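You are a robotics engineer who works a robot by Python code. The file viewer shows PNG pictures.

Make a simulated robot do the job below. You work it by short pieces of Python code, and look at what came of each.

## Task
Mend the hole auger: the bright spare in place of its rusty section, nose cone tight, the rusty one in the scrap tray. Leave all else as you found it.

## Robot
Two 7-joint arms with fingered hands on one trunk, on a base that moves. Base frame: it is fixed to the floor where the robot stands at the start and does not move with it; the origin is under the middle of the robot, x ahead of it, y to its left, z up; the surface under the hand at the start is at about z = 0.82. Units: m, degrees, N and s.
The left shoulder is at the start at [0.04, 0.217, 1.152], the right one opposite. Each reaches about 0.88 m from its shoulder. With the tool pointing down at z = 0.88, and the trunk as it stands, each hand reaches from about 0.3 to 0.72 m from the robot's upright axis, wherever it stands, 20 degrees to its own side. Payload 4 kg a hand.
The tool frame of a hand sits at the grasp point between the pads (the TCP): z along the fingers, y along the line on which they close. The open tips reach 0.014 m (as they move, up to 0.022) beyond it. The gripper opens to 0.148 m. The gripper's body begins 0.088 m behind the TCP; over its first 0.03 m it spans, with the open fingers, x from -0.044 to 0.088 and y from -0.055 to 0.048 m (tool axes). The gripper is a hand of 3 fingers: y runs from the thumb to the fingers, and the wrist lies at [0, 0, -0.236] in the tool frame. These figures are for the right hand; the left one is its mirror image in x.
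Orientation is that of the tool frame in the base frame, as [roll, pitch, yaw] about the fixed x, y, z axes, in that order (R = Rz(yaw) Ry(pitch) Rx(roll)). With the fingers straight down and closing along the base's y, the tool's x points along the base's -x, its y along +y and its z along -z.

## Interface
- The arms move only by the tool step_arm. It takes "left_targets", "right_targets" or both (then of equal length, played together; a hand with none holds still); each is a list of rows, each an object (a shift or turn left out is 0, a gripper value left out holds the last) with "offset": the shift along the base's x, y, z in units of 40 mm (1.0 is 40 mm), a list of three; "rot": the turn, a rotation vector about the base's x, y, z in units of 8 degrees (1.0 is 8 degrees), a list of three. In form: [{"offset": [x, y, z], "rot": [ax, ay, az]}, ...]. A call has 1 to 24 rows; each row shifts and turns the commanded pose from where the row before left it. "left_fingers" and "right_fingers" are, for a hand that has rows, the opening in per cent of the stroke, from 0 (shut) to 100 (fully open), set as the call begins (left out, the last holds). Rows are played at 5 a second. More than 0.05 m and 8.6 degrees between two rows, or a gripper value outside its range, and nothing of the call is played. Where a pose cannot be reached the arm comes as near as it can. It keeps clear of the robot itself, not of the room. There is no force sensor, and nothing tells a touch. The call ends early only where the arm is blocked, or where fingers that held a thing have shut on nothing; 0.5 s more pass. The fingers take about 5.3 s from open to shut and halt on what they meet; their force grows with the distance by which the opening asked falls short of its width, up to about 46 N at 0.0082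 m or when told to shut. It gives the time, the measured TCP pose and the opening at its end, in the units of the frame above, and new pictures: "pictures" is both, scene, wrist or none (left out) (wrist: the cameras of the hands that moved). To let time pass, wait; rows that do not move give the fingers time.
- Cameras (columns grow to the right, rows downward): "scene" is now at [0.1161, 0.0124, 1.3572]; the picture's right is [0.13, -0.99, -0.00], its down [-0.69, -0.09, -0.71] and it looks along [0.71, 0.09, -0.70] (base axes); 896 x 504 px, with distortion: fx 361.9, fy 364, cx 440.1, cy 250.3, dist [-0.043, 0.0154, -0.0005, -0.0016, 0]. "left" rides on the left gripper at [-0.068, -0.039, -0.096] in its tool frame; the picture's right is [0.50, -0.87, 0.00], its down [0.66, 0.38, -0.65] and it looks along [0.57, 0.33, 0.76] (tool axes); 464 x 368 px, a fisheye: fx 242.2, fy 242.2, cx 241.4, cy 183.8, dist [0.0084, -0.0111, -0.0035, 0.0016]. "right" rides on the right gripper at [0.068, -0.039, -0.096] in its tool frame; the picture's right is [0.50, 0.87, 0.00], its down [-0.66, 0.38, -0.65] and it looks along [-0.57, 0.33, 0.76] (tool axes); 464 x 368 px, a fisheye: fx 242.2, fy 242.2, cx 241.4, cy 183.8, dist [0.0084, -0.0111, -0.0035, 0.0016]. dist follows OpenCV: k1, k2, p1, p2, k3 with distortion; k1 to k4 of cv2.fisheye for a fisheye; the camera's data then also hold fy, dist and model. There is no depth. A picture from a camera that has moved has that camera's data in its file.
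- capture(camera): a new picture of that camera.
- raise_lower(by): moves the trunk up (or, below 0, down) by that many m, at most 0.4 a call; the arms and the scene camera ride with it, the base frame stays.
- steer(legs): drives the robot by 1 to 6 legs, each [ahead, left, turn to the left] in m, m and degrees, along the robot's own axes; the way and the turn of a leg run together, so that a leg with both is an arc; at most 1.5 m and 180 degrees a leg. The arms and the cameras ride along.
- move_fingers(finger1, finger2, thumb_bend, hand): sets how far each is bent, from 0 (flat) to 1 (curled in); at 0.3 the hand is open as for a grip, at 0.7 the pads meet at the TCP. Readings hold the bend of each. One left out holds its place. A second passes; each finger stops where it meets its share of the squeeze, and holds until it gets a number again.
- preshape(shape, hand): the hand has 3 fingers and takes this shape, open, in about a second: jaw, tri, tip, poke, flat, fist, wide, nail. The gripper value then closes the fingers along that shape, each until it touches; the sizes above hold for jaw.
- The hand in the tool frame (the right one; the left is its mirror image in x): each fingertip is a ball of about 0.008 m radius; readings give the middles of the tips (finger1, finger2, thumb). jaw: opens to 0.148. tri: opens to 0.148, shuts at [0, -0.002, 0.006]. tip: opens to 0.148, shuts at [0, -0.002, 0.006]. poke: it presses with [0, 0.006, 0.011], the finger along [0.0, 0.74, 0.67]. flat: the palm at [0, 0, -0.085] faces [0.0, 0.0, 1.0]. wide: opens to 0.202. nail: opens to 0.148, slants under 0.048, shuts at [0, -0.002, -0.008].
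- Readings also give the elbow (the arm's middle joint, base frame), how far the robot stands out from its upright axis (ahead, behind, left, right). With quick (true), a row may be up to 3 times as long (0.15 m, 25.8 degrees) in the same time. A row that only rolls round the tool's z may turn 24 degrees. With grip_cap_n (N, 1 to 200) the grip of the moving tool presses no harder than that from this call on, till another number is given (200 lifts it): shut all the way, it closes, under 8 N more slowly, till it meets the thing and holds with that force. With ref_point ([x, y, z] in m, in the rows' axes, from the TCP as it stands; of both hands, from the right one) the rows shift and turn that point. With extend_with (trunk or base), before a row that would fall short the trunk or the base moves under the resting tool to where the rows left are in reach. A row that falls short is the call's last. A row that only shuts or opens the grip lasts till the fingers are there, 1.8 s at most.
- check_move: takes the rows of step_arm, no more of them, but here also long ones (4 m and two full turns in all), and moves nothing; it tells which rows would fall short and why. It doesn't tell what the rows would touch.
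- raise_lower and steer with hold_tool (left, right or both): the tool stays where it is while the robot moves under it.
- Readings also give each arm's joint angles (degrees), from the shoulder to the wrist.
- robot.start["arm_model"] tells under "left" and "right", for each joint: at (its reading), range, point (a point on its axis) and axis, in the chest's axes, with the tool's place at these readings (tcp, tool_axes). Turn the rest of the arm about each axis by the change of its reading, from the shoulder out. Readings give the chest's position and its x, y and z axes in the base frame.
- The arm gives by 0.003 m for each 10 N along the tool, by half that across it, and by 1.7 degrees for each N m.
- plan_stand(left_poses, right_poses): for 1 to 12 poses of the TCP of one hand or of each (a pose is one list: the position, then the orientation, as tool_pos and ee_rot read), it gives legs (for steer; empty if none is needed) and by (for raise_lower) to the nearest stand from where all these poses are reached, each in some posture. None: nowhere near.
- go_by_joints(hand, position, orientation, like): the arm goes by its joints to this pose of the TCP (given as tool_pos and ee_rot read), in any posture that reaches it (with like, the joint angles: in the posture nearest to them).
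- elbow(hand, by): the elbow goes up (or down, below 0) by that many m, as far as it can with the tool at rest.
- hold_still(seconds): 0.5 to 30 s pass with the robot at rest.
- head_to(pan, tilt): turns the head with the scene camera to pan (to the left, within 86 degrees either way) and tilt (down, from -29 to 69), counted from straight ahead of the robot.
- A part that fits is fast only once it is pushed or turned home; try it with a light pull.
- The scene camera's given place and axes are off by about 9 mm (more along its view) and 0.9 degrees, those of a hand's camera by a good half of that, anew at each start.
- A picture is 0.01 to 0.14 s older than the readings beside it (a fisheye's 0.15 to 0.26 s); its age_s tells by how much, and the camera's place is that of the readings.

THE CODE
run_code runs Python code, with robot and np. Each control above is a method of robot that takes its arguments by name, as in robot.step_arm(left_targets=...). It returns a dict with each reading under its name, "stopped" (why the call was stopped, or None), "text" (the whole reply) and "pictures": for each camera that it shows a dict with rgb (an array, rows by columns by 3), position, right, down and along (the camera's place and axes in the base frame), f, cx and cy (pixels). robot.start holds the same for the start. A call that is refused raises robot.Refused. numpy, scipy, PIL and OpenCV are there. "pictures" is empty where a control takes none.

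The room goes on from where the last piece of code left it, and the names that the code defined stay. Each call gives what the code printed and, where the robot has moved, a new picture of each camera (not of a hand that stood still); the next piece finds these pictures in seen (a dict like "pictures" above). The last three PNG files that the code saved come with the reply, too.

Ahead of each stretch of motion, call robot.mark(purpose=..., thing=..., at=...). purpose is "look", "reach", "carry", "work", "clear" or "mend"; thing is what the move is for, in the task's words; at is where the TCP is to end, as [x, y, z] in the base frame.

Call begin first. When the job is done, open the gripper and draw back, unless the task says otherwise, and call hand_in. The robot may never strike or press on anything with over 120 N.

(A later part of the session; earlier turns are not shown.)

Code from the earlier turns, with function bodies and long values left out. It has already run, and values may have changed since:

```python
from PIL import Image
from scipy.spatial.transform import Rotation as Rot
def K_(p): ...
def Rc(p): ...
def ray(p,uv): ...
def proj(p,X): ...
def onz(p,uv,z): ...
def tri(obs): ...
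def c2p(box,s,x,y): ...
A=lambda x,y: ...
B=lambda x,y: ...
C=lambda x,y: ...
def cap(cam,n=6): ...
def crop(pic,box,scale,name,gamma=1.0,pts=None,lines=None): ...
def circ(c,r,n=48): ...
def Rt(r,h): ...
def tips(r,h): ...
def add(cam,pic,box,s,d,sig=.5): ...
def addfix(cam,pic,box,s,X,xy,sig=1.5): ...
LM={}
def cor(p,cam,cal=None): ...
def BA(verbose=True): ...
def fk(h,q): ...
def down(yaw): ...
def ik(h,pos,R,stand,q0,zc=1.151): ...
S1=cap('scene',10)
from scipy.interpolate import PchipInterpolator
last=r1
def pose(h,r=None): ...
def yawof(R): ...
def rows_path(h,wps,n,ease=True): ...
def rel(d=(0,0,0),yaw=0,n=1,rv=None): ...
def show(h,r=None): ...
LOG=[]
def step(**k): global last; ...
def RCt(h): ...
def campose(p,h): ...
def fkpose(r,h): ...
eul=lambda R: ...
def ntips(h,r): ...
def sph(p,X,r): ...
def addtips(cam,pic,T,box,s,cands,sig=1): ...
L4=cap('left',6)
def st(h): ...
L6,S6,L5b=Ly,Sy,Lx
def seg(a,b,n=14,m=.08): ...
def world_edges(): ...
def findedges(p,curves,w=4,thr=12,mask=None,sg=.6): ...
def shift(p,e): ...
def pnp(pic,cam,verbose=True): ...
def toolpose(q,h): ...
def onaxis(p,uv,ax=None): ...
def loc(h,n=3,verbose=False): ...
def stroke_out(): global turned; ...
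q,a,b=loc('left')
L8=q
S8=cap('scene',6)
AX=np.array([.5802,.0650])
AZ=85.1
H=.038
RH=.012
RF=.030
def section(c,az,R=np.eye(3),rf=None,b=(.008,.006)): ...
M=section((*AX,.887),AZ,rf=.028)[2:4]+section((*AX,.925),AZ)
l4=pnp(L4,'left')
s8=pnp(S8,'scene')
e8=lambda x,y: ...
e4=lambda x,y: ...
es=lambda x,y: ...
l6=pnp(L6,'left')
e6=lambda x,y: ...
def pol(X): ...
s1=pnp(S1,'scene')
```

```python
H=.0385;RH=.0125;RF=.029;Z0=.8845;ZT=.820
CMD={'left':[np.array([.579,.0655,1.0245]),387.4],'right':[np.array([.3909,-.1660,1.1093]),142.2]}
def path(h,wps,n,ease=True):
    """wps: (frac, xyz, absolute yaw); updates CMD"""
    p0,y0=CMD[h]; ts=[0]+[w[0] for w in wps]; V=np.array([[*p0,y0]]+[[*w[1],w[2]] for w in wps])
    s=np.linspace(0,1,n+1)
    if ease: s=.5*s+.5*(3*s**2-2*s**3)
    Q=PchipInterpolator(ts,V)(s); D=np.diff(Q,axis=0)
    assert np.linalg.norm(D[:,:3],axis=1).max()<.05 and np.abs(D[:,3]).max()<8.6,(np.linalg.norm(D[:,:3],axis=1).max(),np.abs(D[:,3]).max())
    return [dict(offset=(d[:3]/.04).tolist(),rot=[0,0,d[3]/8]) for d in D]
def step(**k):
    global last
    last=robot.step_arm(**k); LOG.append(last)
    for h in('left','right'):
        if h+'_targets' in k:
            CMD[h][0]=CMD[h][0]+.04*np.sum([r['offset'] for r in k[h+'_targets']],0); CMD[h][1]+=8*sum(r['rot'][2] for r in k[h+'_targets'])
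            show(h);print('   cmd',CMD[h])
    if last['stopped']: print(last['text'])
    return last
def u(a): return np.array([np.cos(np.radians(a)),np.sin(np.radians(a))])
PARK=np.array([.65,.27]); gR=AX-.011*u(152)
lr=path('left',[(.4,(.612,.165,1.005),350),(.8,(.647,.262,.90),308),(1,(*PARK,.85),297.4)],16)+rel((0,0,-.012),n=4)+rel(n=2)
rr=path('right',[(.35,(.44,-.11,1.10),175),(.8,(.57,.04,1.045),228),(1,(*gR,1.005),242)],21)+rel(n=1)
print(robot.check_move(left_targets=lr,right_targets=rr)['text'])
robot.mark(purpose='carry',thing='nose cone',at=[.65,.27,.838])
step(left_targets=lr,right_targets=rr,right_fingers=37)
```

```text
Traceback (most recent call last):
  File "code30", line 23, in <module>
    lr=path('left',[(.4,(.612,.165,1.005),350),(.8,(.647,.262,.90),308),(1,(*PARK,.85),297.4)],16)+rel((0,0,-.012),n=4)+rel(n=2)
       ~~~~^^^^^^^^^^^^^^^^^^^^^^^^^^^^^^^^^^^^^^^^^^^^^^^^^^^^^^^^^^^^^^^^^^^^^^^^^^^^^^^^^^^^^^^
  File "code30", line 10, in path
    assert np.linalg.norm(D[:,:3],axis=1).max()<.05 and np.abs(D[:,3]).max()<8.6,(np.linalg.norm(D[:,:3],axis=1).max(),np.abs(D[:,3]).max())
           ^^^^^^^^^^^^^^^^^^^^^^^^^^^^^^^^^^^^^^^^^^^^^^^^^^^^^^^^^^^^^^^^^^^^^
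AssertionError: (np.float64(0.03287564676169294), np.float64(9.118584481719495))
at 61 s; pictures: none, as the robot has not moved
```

```python
lr=path('left',[(.4,(.612,.165,1.005),351),(.8,(.647,.262,.90),311),(1,(*PARK,.85),297.4)],18)+rel((0,0,-.012),n=4)+rel(n=1)
rr=path('right',[(.35,(.44,-.11,1.10),175),(.8,(.57,.04,1.045),228),(1,(*gR,1.005),242)],22)+rel(n=1)
c=robot.check_move(left_targets=lr,right_targets=rr)['text'];print(c)
if c.startswith('every row'):
    robot.mark(purpose='carry',thing='nose cone',at=[.65,.27,.838])
    step(left_targets=lr,right_targets=rr,right_fingers=37)
```

```text
every row is in reach
left fingertips at the last pose, as now bent (base frame): [[0.633, 0.279, 0.833], [0.649, 0.248, 0.833], [0.668, 0.277, 0.833]]
right fingertips at the last pose, as now bent (base frame): [[0.519, 0.017, 1.0], [0.585, 0.143, 0.999], [0.661, 0.022, 1.0]]
t 66.7 stopped None left [0.651, 0.2675, 0.8379] [179.7, 0.3, -62.5] w 0.0288 bend [0.64, 0.64, 0.63] 
  tips [[-0.0172, 0.0108, 0.0044], [0.017, 0.0102, 0.0052], [-0.0007, -0.0196, 0.005]] q [66.6, 71.4, -76.0, 125.3, -134.2, 106.1, 84.8]
   cmd [array([0.65 , 0.27 , 0.838]), np.float64(297.40000000000003)]
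t 66.7 stopped None right [0.5874, 0.0614, 1.0046] [179.7, -0.3, -117.8] w 0.055 bend [0.55, 0.56, 0.55] 
  tips [[0.0304, 0.0178, 0.006], [-0.0303, 0.0174, 0.0049], [0.0004, -0.0358, 0.0065]] q [107.1, -9.6, -94.7, 74.9, -105.2, 105.8, 40.0]
   cmd [array([0.5899, 0.0598, 1.005 ]), np.float64(242.0)]
at 67 s; pictures: scene, right, left
```

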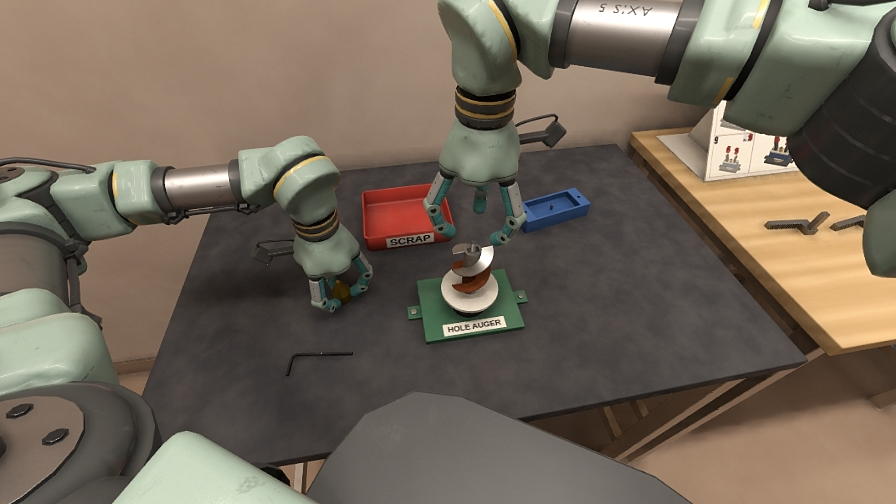

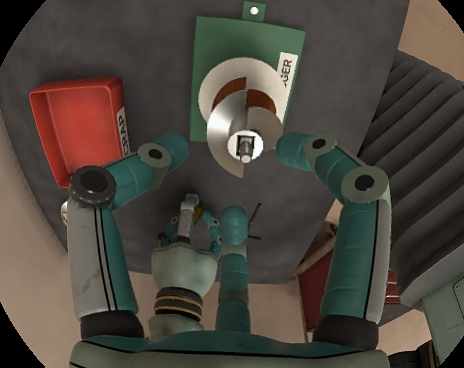

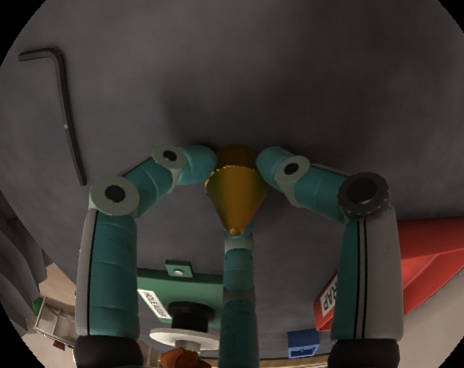

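```python
La=cap('left',4)
robot.mark(purpose='clear',thing='nose cone',at=[.65,.27,.838])
step(left_targets=rel(n=1),left_fingers=37)
Lb=cap('left',4);LPARK=Lb
def bend(r): return float(.3+(.082-r)/.185)
def fing(h,f1=None,f2=None,t=None):
    global last
    k={n:bend(v) for n,v in(('finger1',f1),('finger2',f2),('thumb_bend',t)) if v is not None}
    last=robot.move_fingers(hand=h,**k);LOG.append(last);show(h)
R2=cap('right',8);r_R2=last
robot.mark(purpose='reach',thing='upper bright section',at=[.590,.060,.962])
fing('right',.017,.017)
R3=cap('right',8);S9=cap('scene',6);r_R3=last
crop(La,(190,125,290,250),6,'a.png',.7);crop(Lb,(190,125,290,250),6,'b.png',.7)
Image.fromarray(np.hstack([np.array(Image.open(n)) for n in('a.png','b.png')])).save('a.png')
q=pnp(R2,'right');a,b=toolpose(q,'right');print(a,eul(b));TR2=a+ntips('right',.0355)@b.T
crop(R2,(140,0,330,245),5,'b.png',.8,lines=[sph(q,X,.008) for X in TR2]+[proj(q,c) for c in world_edges()])
q=pnp(R3,'right');a,b=toolpose(q,'right');print(a,eul(b));TR3=a+ntips('right',np.array([.017,.017,.0355]))@b.T
crop(R3,(165,75,325,225),8,'c.png',.8,lines=[sph(q,X,.008) for X in TR3]+[proj(q,l) for l in section((*AX,Z0+H),89)])
```

```text
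t 68.4 stopped None left [0.6512, 0.2678, 0.838] [179.7, 0.3, -62.5] w 0.0557 bend [0.55, 0.55, 0.55] 
  tips [[-0.03, 0.0168, 0.0062], [0.0297, 0.0178, 0.005], [0.0001, -0.0361, 0.007]] q [66.6, 71.5, -76.0, 125.2, -134.2, 106.1, 84.7]
   cmd [array([0.65 , 0.27 , 0.838]), np.float64(297.40000000000003)]
t 69.3 stopped None right [0.5874, 0.0613, 1.0042] [179.7, -0.3, -117.8] w 0.0317 bend [0.65, 0.65, 0.55] 
  tips [[0.0147, 0.0092, 0.0059], [-0.0151, 0.0088, 0.006], [0.0004, -0.0358, 0.0065]] q [107.1, -9.6, -94.7, 74.9, -105.2, 105.8, 40.0]
pnp 107 med 0.22 [ 0.6  1.3 -0.4] [ 0.07  0.03 -0.03]
[0.5877 0.0606 1.0046] [ 179.78   -0.34 -117.71]
pnp 105 med 0.21 [ 0.6  1.4 -0.2] [ 0.08  0.03 -0.04]
[0.5878 0.0606 1.0045] [ 179.78   -0.35 -117.71]
at 69 s; pictures: scene, right, left, a.png, b.png, c.png
```

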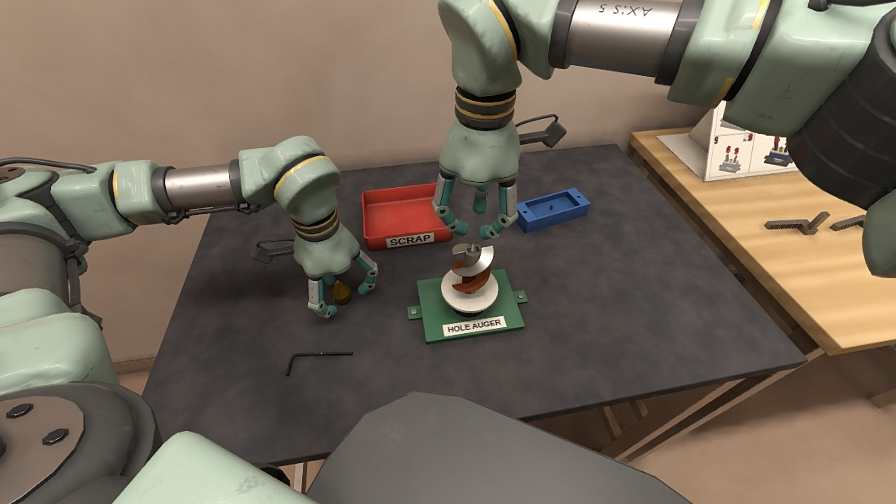

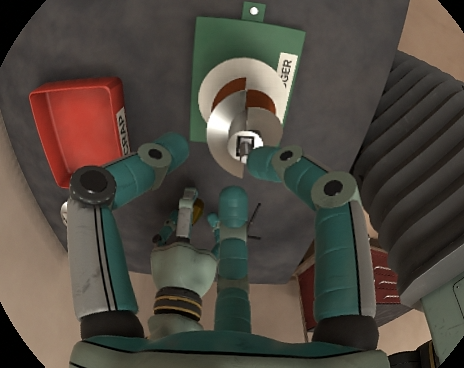

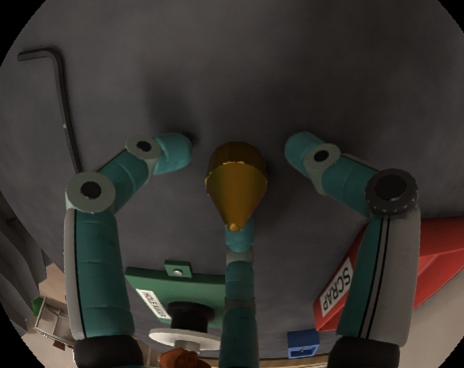

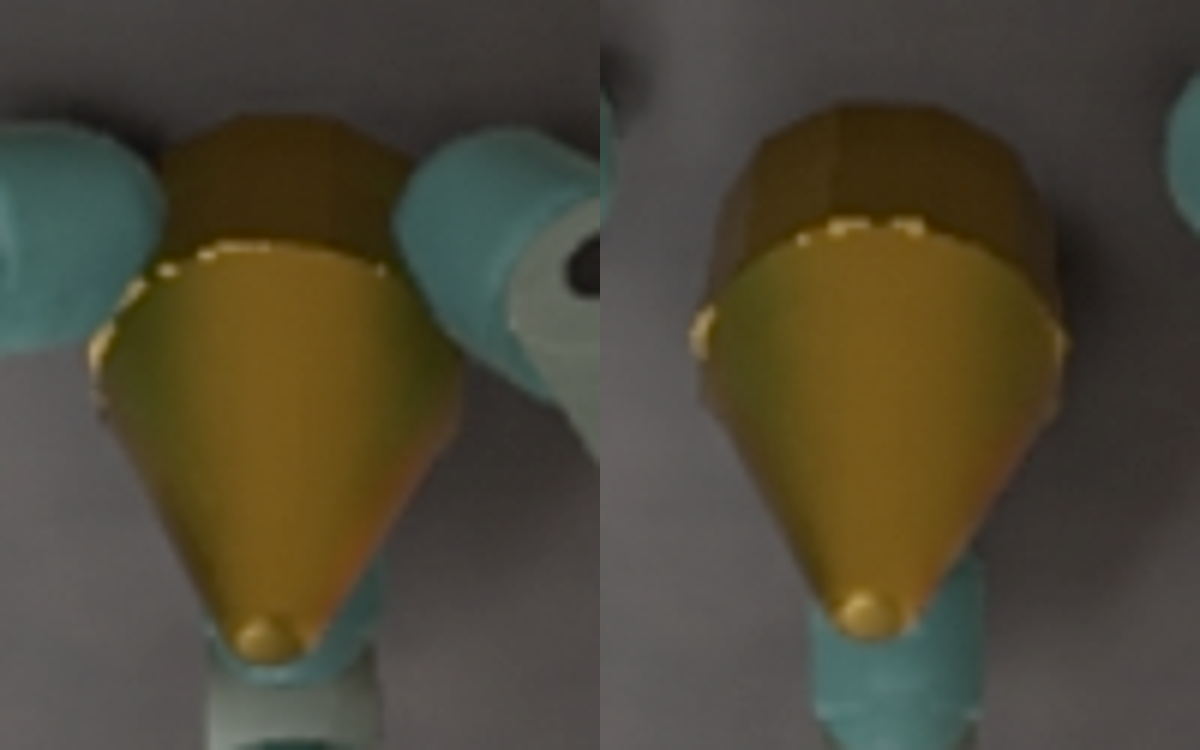

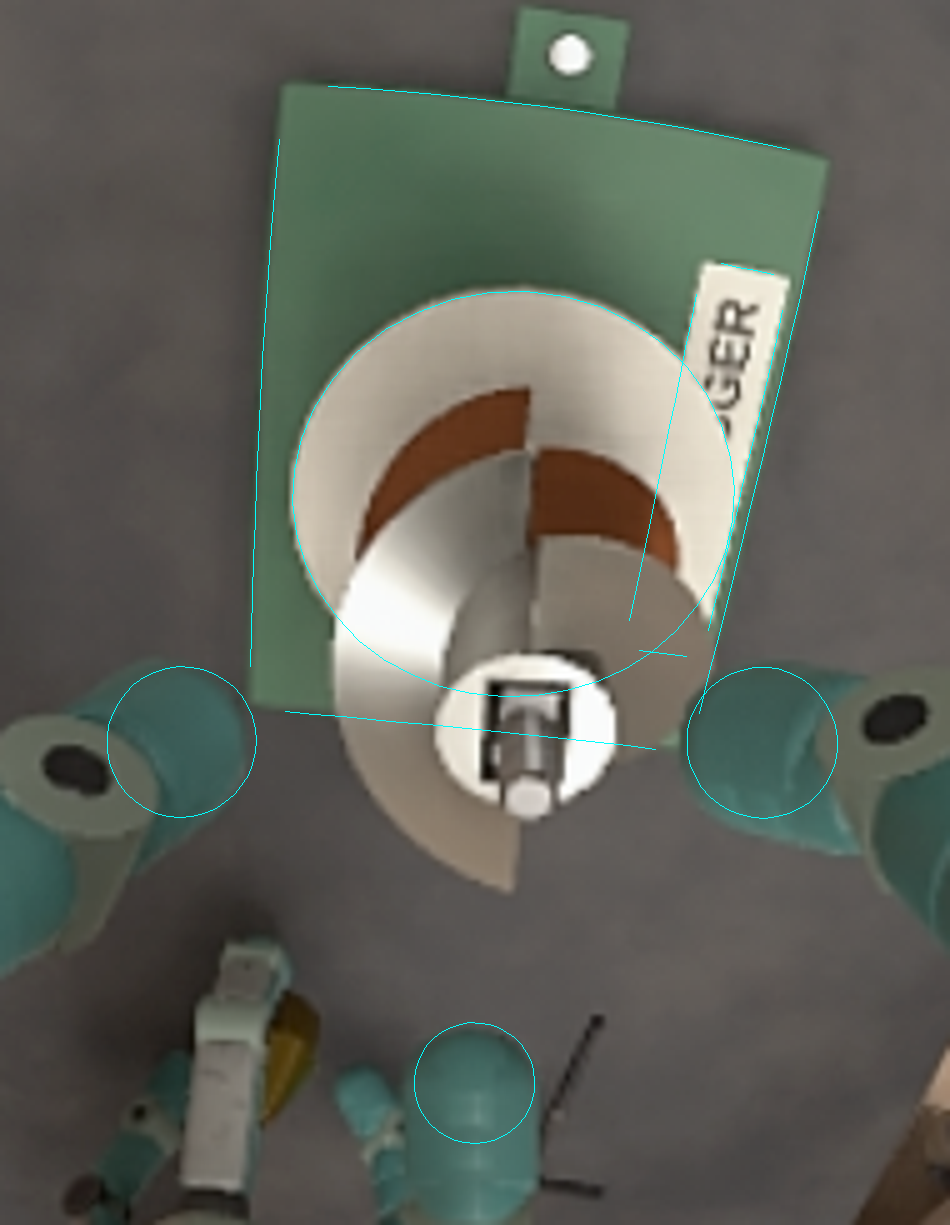

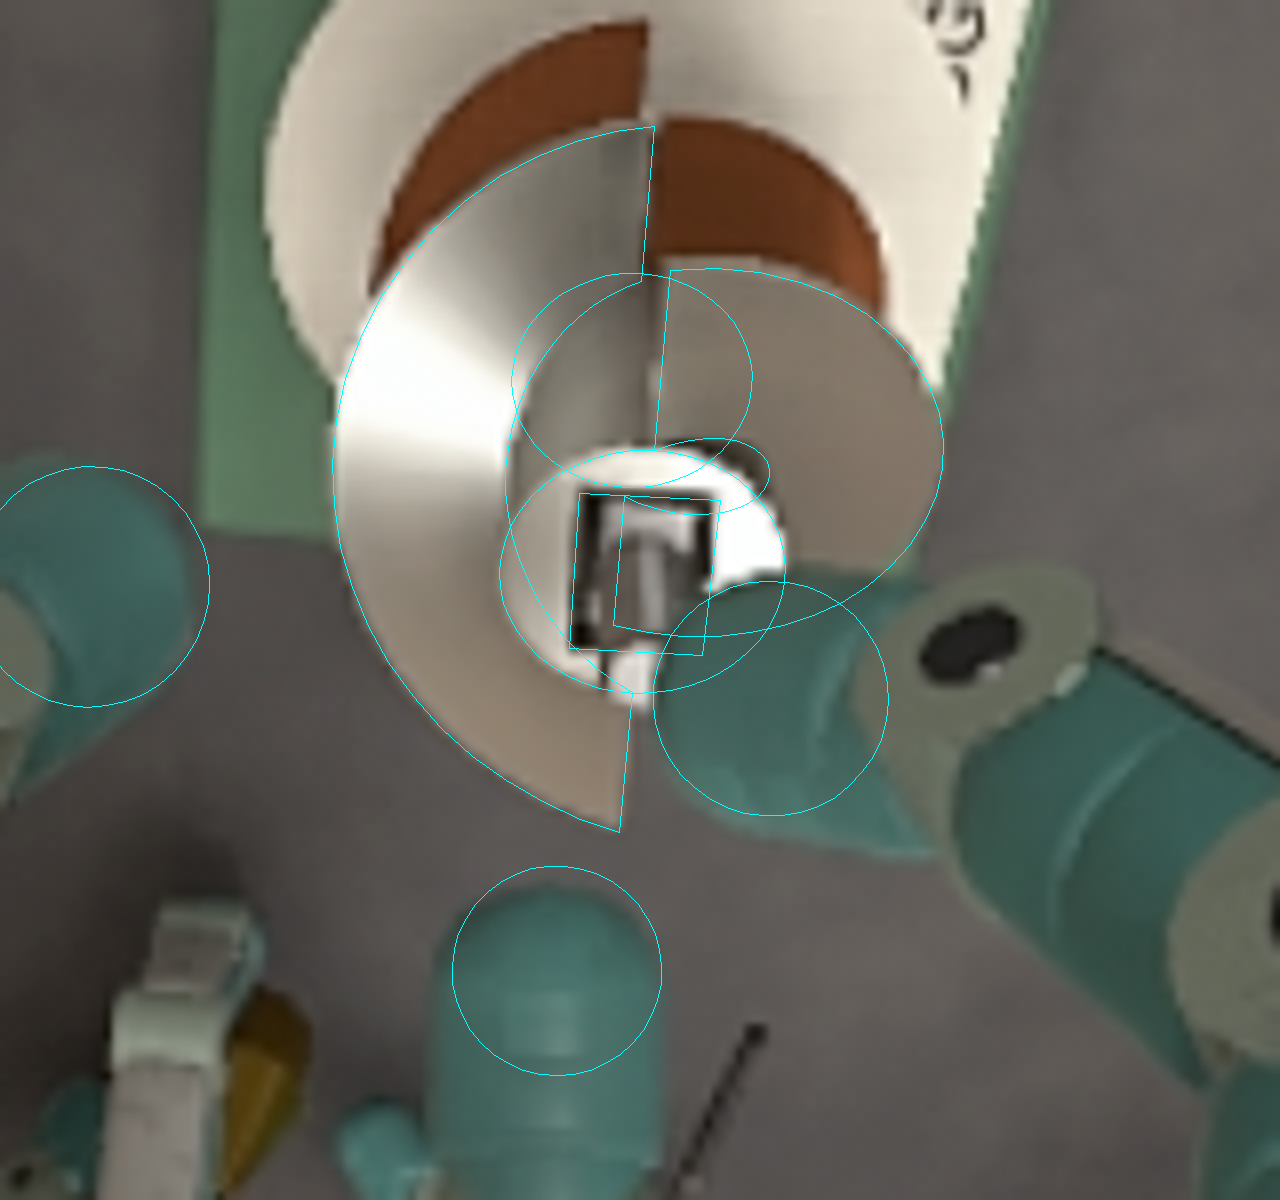

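```python
step(right_targets=rel((.0018,-.0006,-.023),n=3)+rel((0,0,-.02),n=4)+rel(n=1))
q,a,b=loc('right',6);T=a+ntips('right',np.array([.017,.017,.0355]))@b.T;print([pol(x) for x in T])
crop(q,(165,75,325,225),7,'a.png',.8,lines=[proj(q,l) for l in section((*AX,Z0+H),89)])
Sy=cap('scene',4);crop(Sy,(420,200,530,330),8,'c.png',.75)
```

```text
t 71.4 stopped None right [0.5879, 0.0598, 0.9746] [179.7, -0.4, -118.0] w 0.0301 bend [0.66, 0.64, 0.55] 
  tips [[0.0143, 0.0075, 0.0053], [-0.0165, 0.0094, 0.0079], [0.0004, -0.0358, 0.0065]] q [103.2, -10.0, -96.7, 75.2, -107.0, 102.9, 41.9]
   cmd [array([0.5917, 0.0592, 0.962 ]), np.float64(242.0)]
   loc right [0.587  0.0592 0.975 ] [ 179.74   -0.36 -117.76]
[array([  16.7, -117.1,  969.2]), array([ 12.8,  61.3, 969. ]), array([ 44.2, -30.3, 968.9])]
at 71 s; pictures: scene, right, a.png, c.png
```

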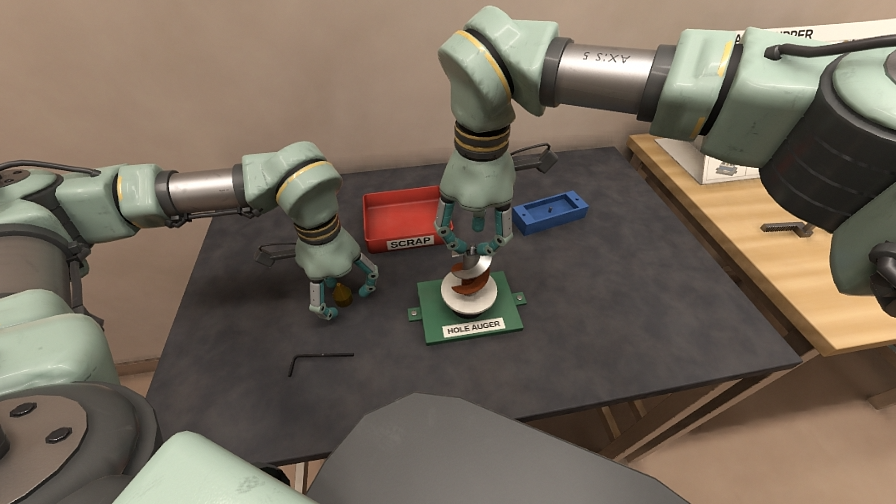

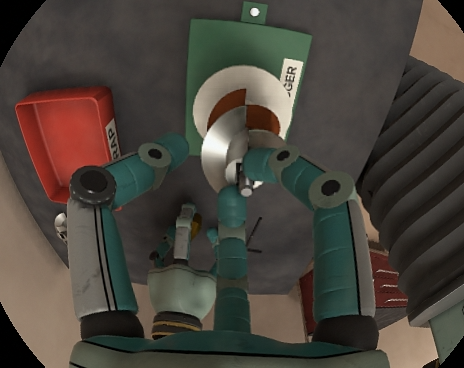

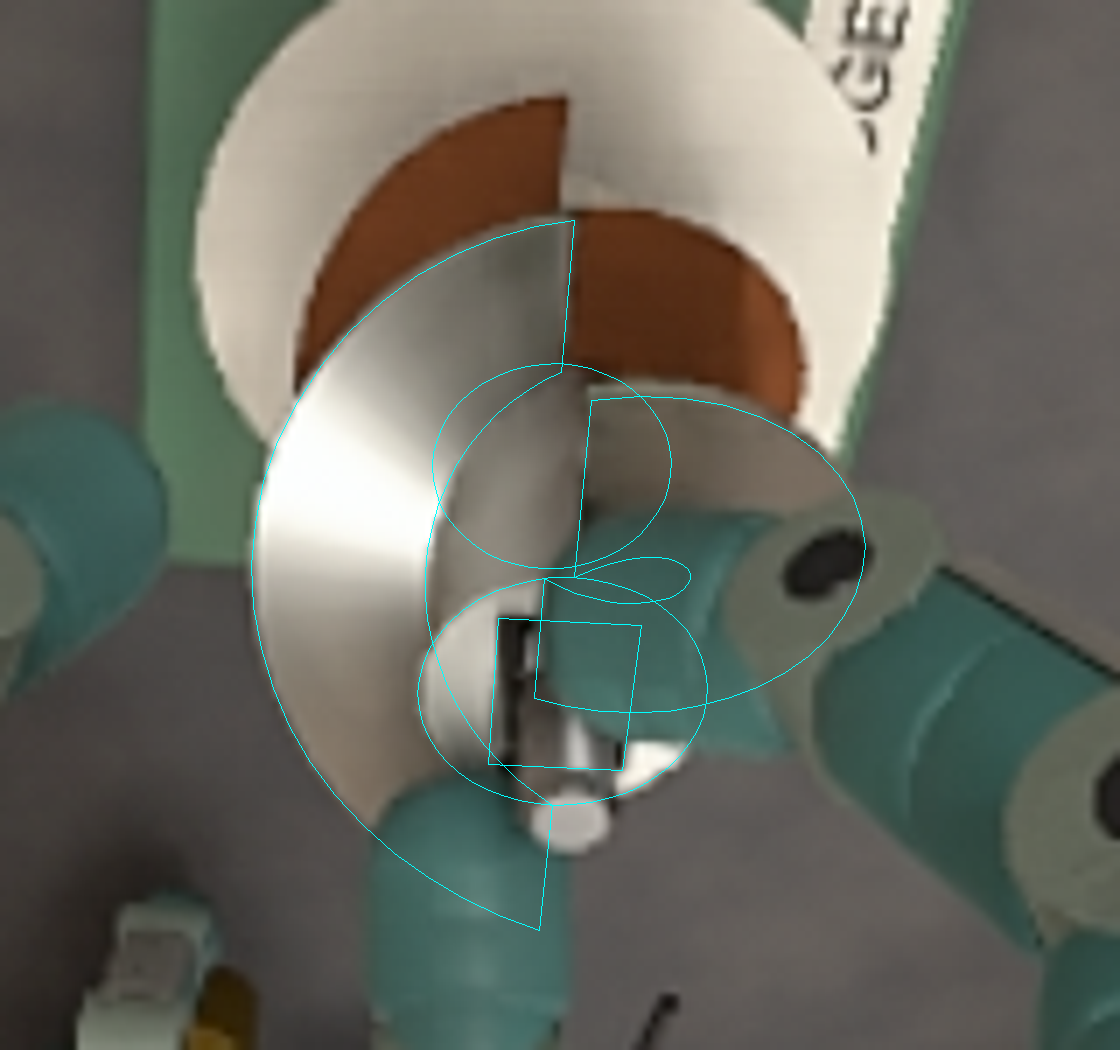

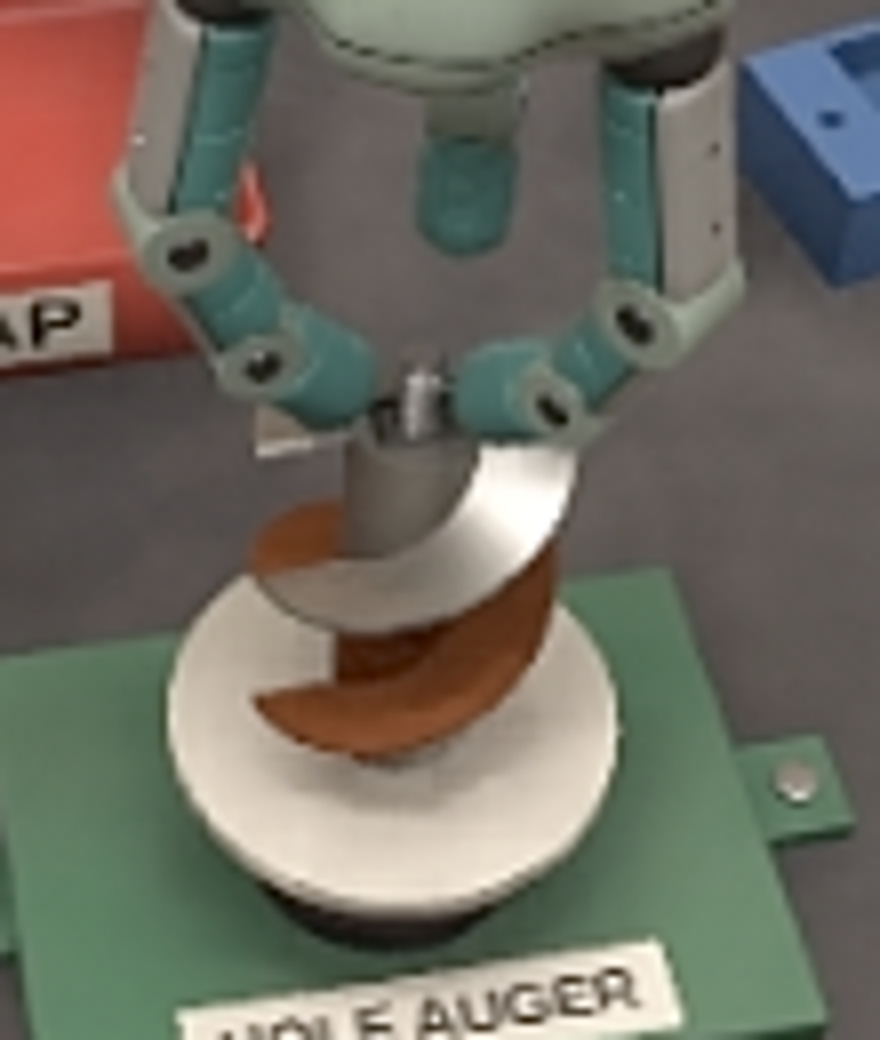

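```python
def grasp_xy(c,yaw): return np.array(c)-.011*u(yaw+90)
gR=grasp_xy(AX,242);print(gR,[pol(x) for x in np.array([*gR,.962])+ntips('right',np.array([.017,.017,.0355]))@down(242).T])
robot.mark(purpose='mend',thing='upper bright section',at=[float(gR[0]),float(gR[1]),.962])
step(right_targets=path('right',[(.4,(.589,.0606,.984),242),(1,(gR[0]+.0007,gR[1],.981),242)],7)+rel(n=1))
q,a,b=loc('right',6);T=a+ntips('right',np.array([.017,.017,.0355]))@b.T;print([pol(x) for x in T])
crop(q,(165,75,325,225),7,'a.png',.8,lines=[proj(q,l) for l in section((*AX,Z0+H),89)])
```

```text
[0.5705 0.0702] [array([  24.4, -170.9,  956. ]), array([ 24.4, 114.9, 956. ]), array([ 24.5, -28. , 956. ])]
t 73.2 stopped None right [0.5696, 0.0707, 0.9806] [-179.9, -0.1, -117.9] w 0.0318 bend [0.65, 0.65, 0.55] 
  tips [[0.016, 0.009, 0.0066], [-0.0149, 0.0083, 0.0062], [0.0004, -0.0358, 0.0065]] q [104.0, -8.4, -95.1, 82.3, -107.3, 102.4, 47.7]
   cmd [array([0.5712, 0.0702, 0.981 ]), np.float64(242.0)]
   loc right [0.5704 0.0701 0.9824] [-179.91   -0.18 -117.85]
[array([  24.6, -170.6,  976.4]), array([ 24.4, 115.4, 976.3]), array([ 24.5, -28.2, 976.4])]
at 73 s; pictures: scene, right, a.png
```

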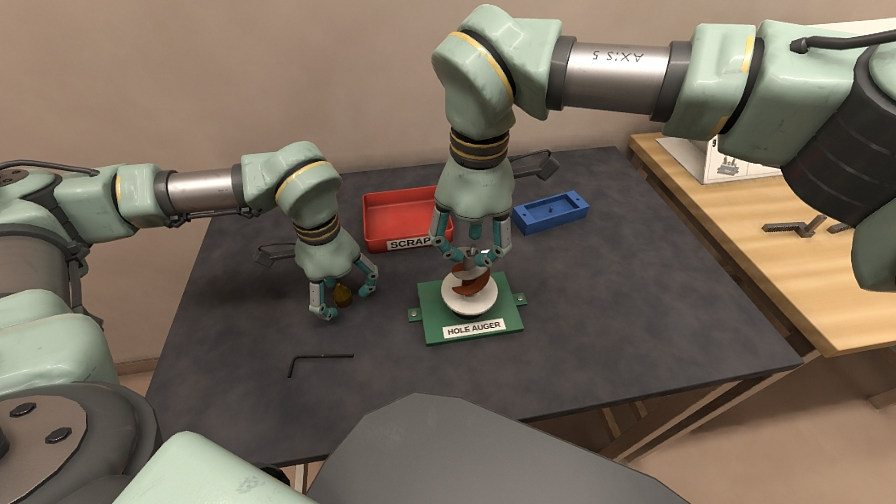

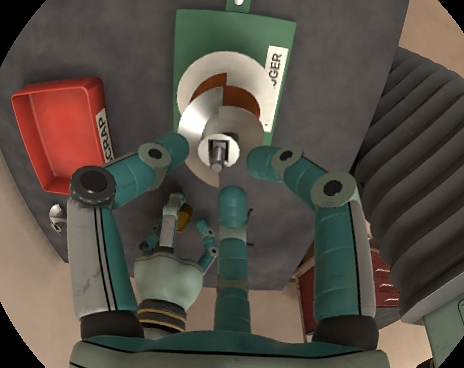

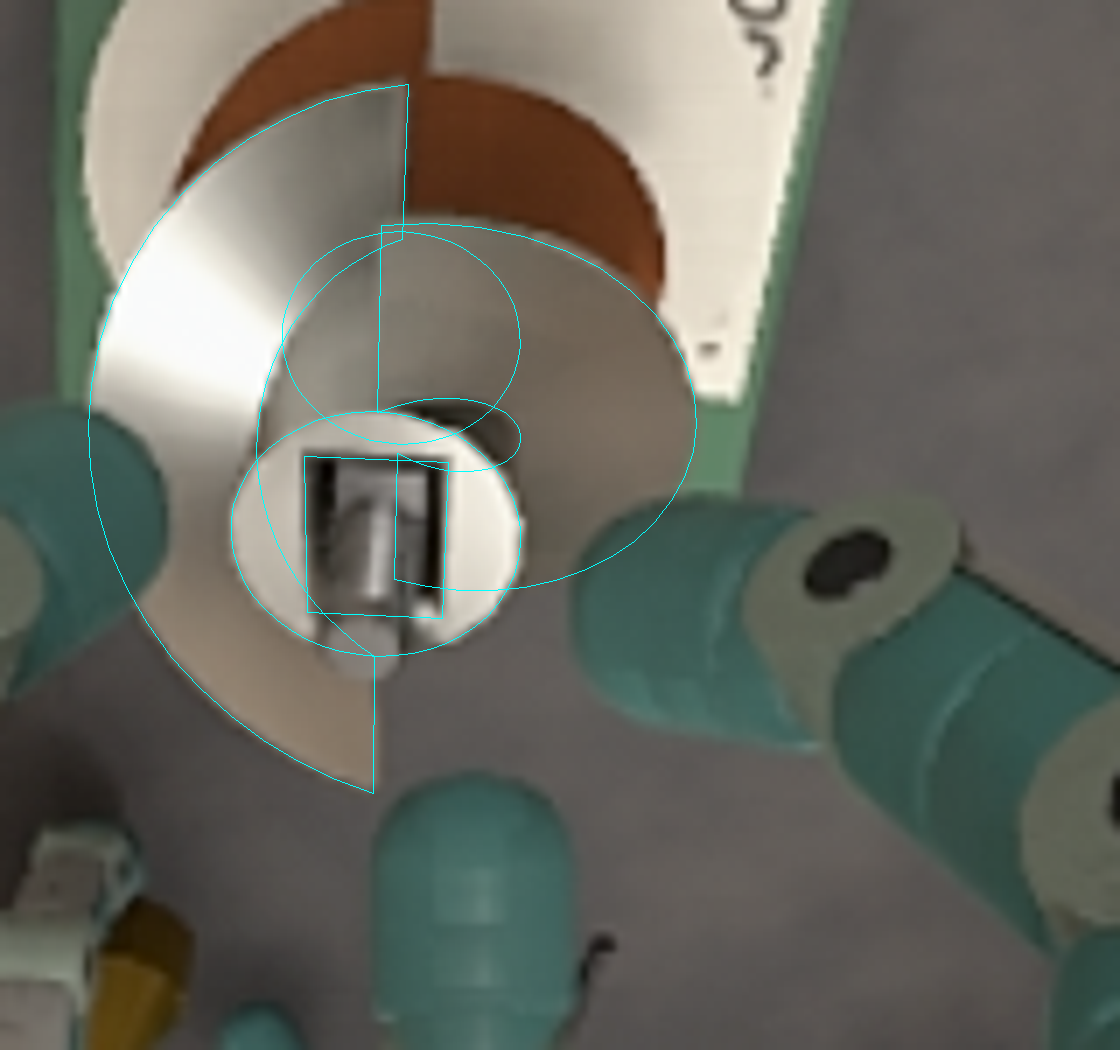

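```python
robot.mark(purpose='reach',thing='upper bright section',at=[float(gR[0]),float(gR[1]),.962])
step(right_targets=rel((0,0,-.020),n=4)+rel(n=1))
q,a,b=loc('right',4);T=a+ntips('right',np.array([.017,.017,.0355]))@b.T;print([pol(x) for x in T])
crop(q,(165,75,325,225),7,'a.png',.8,lines=[proj(q,l) for l in section((*AX,Z0+H),89)])
if a[2]<.9635:
    fing('right',.0095,.0095,.0275)
    q,a,b=loc('right',4);T=a+np.array(last['right_fingertips'])@b.T;print([pol(x) for x in T])
    crop(q,(165,75,325,225),7,'b.png',.8,lines=[proj(q,l) for l in section((*AX,Z0+H),89)])
    print(last['text'])
Sy=cap('scene',4);crop(Sy,(420,200,530,330),8,'c.png',.75)
```

```text
t 74.4 stopped None right [0.5699, 0.0715, 0.9626] [179.9, -0.1, -118.1] w 0.0318 bend [0.65, 0.65, 0.55] 
  tips [[0.016, 0.009, 0.0066], [-0.0149, 0.0083, 0.0062], [0.0004, -0.0358, 0.0065]] q [102.0, -8.5, -96.1, 82.8, -108.4, 100.8, 49.1]
   cmd [array([0.5712, 0.0702, 0.961 ]), np.float64(242.0)]
   loc right [0.5695 0.0716 0.9642] [ 179.96   -0.34 -117.9 ]
[array([  25.3, -174.4,  958.2]), array([ 26.2, 115.8, 958.1]), array([ 22.9, -26. , 958.1])]
at 74 s; pictures: scene, right, a.png, c.png
```

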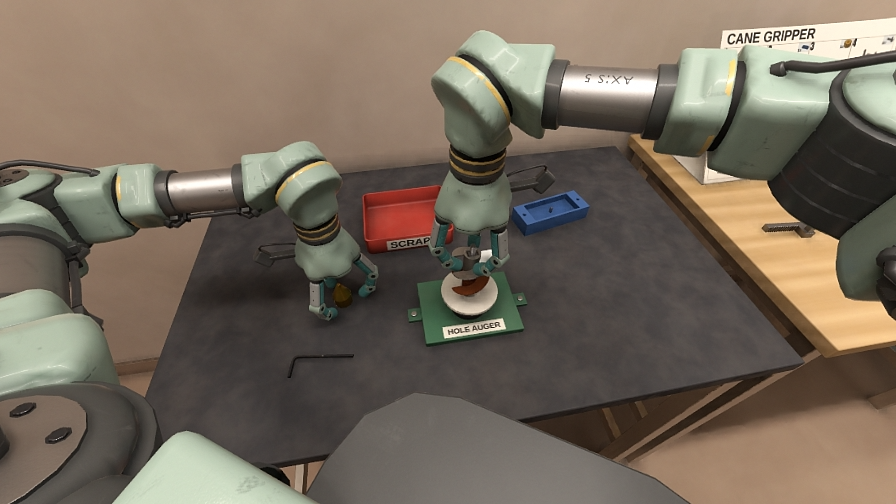

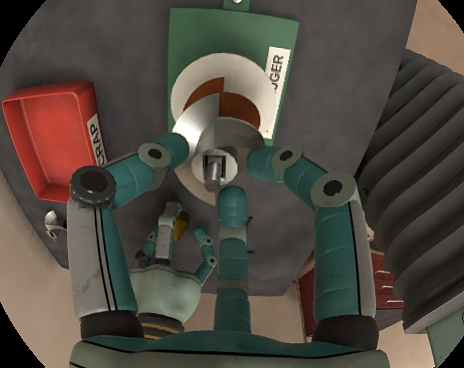

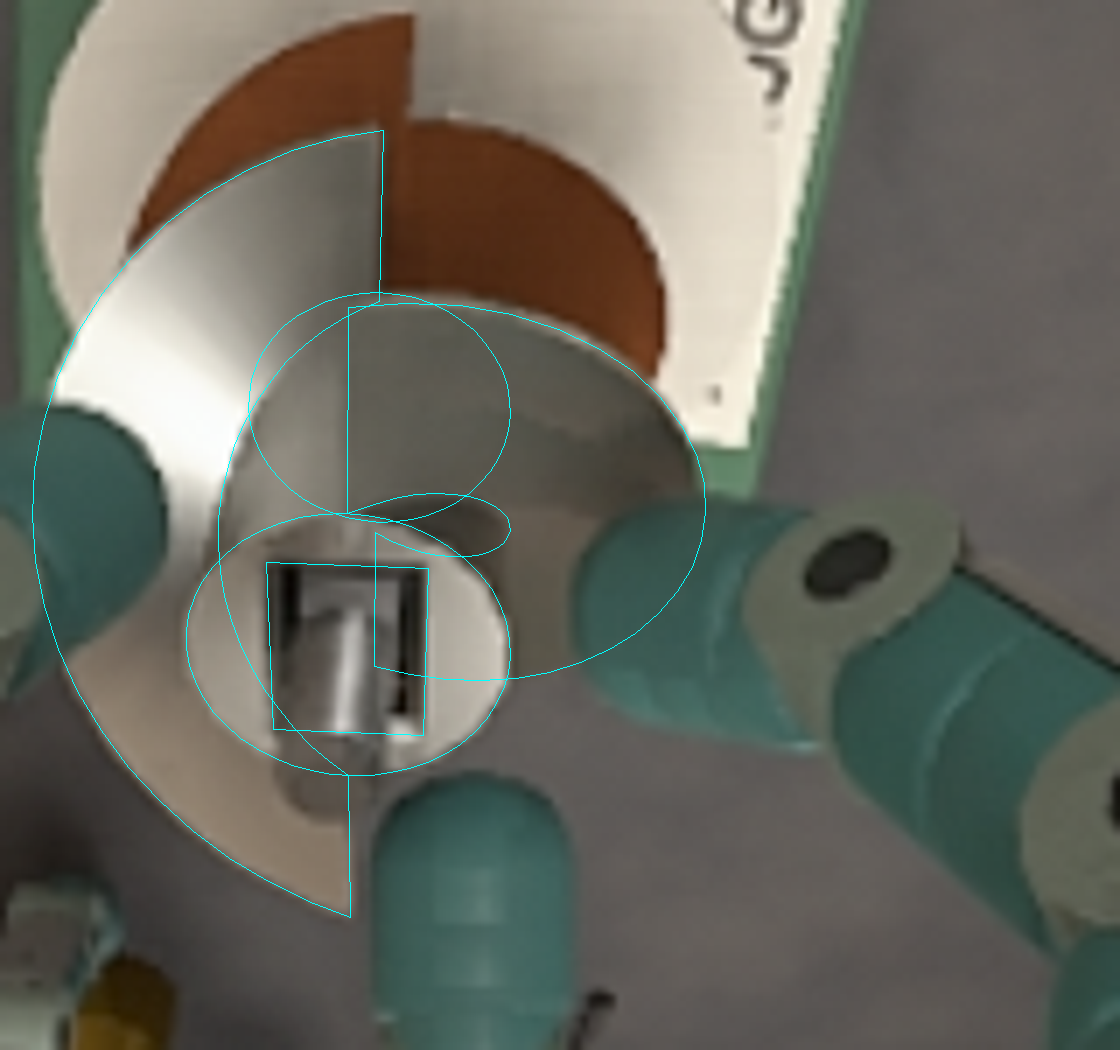

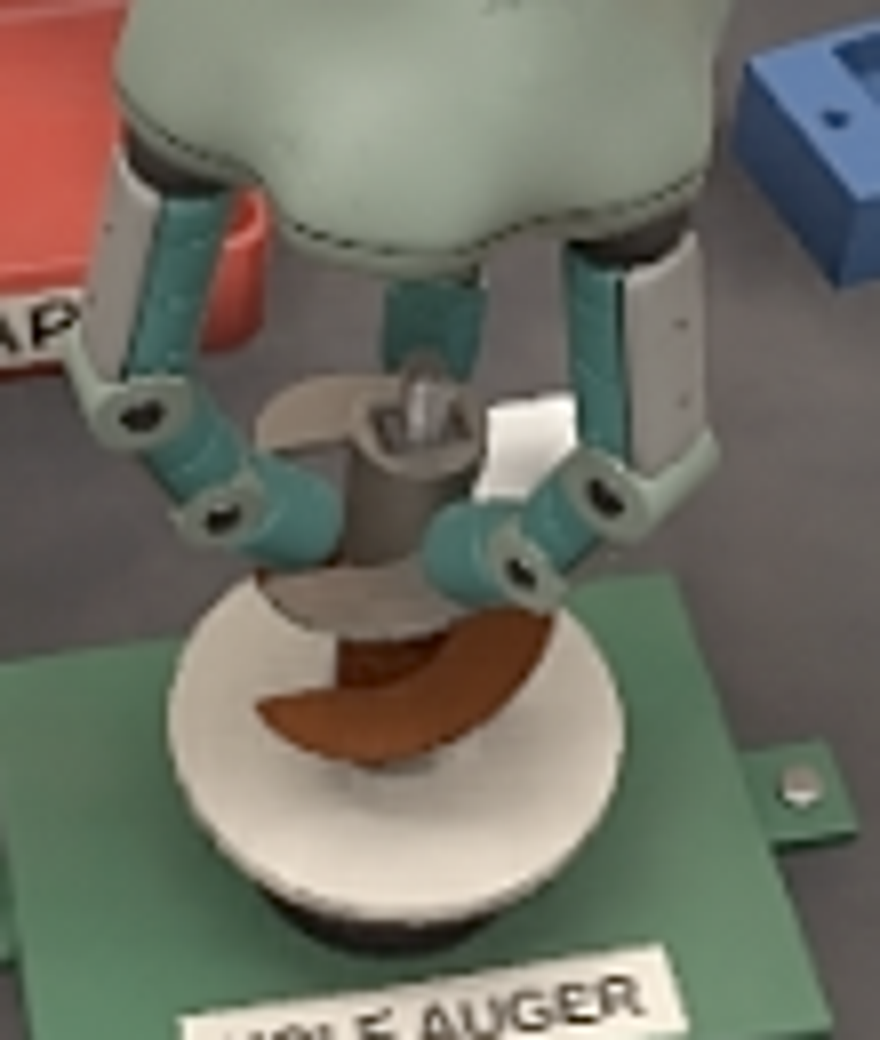

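```python
step(right_targets=rel((.0008,-.0012,-.0015),n=1)+rel(n=1),grip_cap_n=20)
q,a,b=loc('right',4);T=a+ntips('right',np.array([.017,.017,.0355]))@b.T;print([pol(x) for x in T])
fing('right',.0095,.0095,.0275)
q,a,b=loc('right',4);T=a+np.array(last['right_fingertips'])@b.T;print([pol(x) for x in T])
crop(q,(165,75,325,225),7,'b.png',.8,lines=[proj(q,l) for l in section((*AX,Z0+H),89)])
print(last['text']);RG=q
Sy=cap('scene',4);crop(Sy,(420,200,530,330),8,'c.png',.75)
```

```text
t 75.3 stopped None right [0.5697, 0.0705, 0.9623] [179.8, -0.2, -118.1] w 0.0319 bend [0.65, 0.65, 0.55] 
  tips [[0.0147, 0.0097, 0.006], [-0.0149, 0.0083, 0.0062], [0.0004, -0.0358, 0.0065]] q [102.0, -8.6, -96.3, 82.5, -108.3, 100.9, 48.7]
   cmd [array([0.572 , 0.069 , 0.9595]), np.float64(242.0)]
   loc right [0.569  0.0712 0.9609] [ 179.98   -0.6  -117.81]
[array([  25.8, -173.6,  955.1]), array([ 26.1, 117.2, 954.8]), array([ 22.6, -27.3, 954.9])]
t 76.3 stopped None right [0.5714, 0.0702, 0.9615] [179.9, -0.1, -118.1] w 0.021 bend [0.68, 0.69, 0.59] 
  tips [[0.0072, 0.0055, 0.0079], [-0.0093, 0.0053, 0.0056], [-0.0002, -0.028, 0.0063]] q [102.0, -8.5, -96.3, 82.5, -108.5, 100.7, 48.8]
   loc right [0.5705 0.0698 0.9608] [-180.     -0.18 -117.86]
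[array([ 18. , 176.8, 953. ]), array([ 18.5, 123. , 955.2]), array([ 17.1, -28.2, 954.5])]
t: 76.3
left_tool_pos: [0.6508, 0.2677, 0.8377]
left_ee_rot: [179.7, 0.3, -62.5]
left_width: 0.0558
left_shape: jaw
left_bend: [0.55, 0.55, 0.55]
left_fingertips: [[-0.03, 0.0168, 0.0062], [0.0297, 0.0178, 0.005], [0.0001, -0.0361, 0.007]]
left_joint angles: [65.6, 71.3, -76.3, 124.9, -134.6, 104.9, 85.2]
left_elbow: [0.624, 0.5438, 1.1011]
right_tool_pos: [0.5714, 0.0702, 0.9615]
right_ee_rot: [179.9, -0.1, -118.1]
right_width: 0.021
right_shape: fingers
right_bend: [0.68, 0.69, 0.59]
right_fingertips: [[0.0072, 0.0055, 0.0079], [-0.0093, 0.0053, 0.0056], [-0.0002, -0.028, 0.0063]]
right_joint angles: [102.0, -8.5, -96.3, 82.5, -108.5, 100.7, 48.8]
right_elbow: [0.3717, -0.1289, 1.2233]
trunk travel left (down, up): [-0.323, 0.183]
robot x, y, heading: [0.1438, 0.2173, -37.5]
stands out: [0.498, 0.276, 0.626, 0.277]
chest position: [0.1512, 0.2126, 1.1514]
chest axes: [[0.791, -0.6118, -0.0039], [0.6118, 0.791, -0.0024], [0.0046, -0.0006, 1.0]]
head pan, tilt: [24.0, 48.1]
at 76 s; pictures: scene, right, b.png, c.png
```

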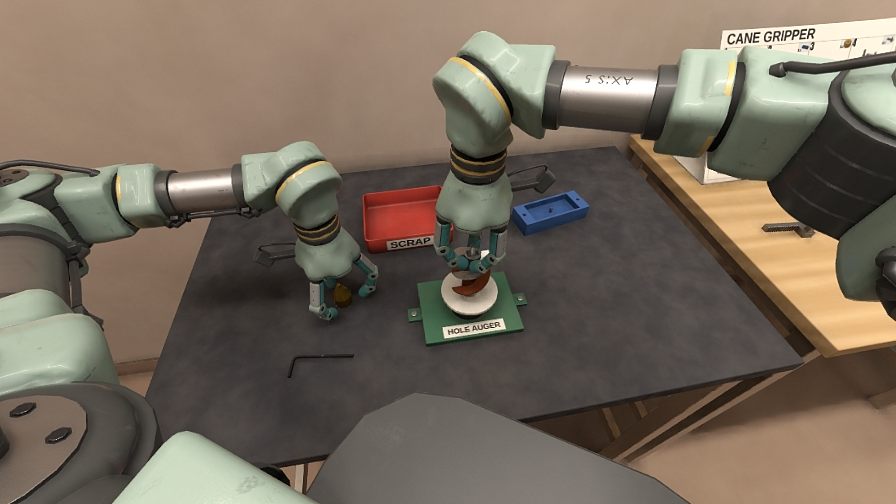

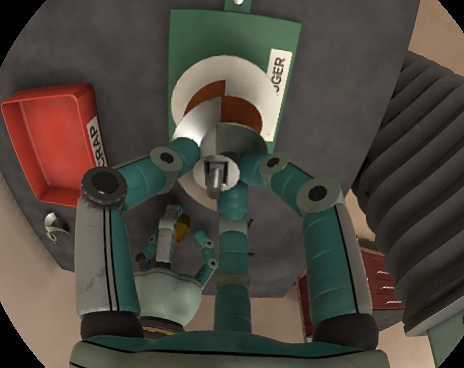

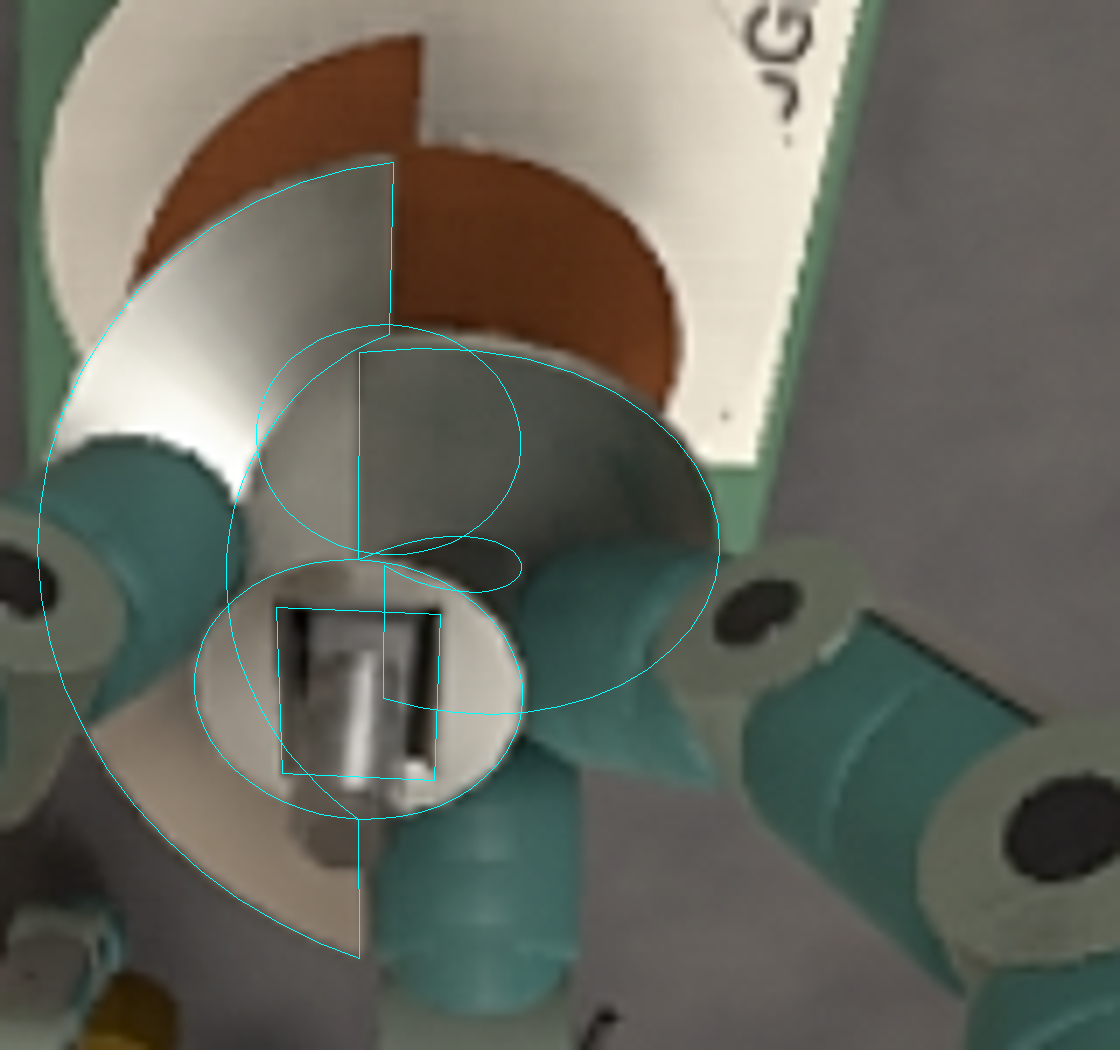

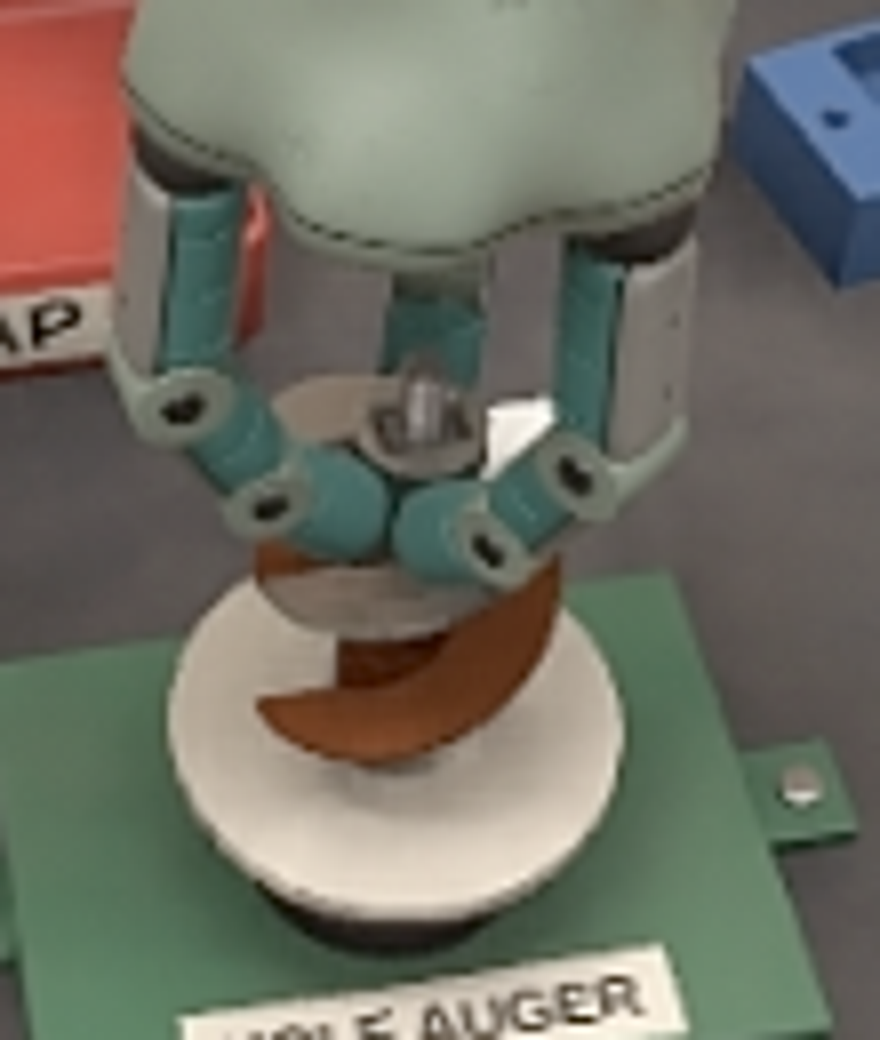

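```python
UG=(a.copy(),b.copy())
robot.mark(purpose='carry',thing='upper bright section',at=[.571,.070,1.027])
step(right_targets=rel((-.0005,.0003,.016),n=4))
q,a,b=loc('right',4)
crop(q,(165,75,325,225),7,'b.png',.8,lines=[proj(q,l) for l in section(np.array([*AX,Z0+H])+a-UG[0],89)])
Sy=cap('scene',4);crop(Sy,(420,200,530,330),8,'c.png',.75)
```

```text
t 77.7 stopped None right [0.5695, 0.0713, 0.9757] [179.8, -0.1, -117.9] w 0.0152 bend [0.7, 0.69, 0.6] 
  tips [[0.0069, 0.0028, 0.0081], [-0.0082, 0.0056, 0.0054], [0.0, -0.0274, 0.0061]] q [103.6, -8.4, -95.5, 82.3, -107.4, 101.9, 48.0]
   cmd [array([0.5715, 0.0693, 0.9755]), np.float64(242.0)]
   loc right [0.569  0.0707 0.9759] [ 179.94   -0.25 -117.85]
at 78 s; pictures: scene, right, b.png, c.png
```

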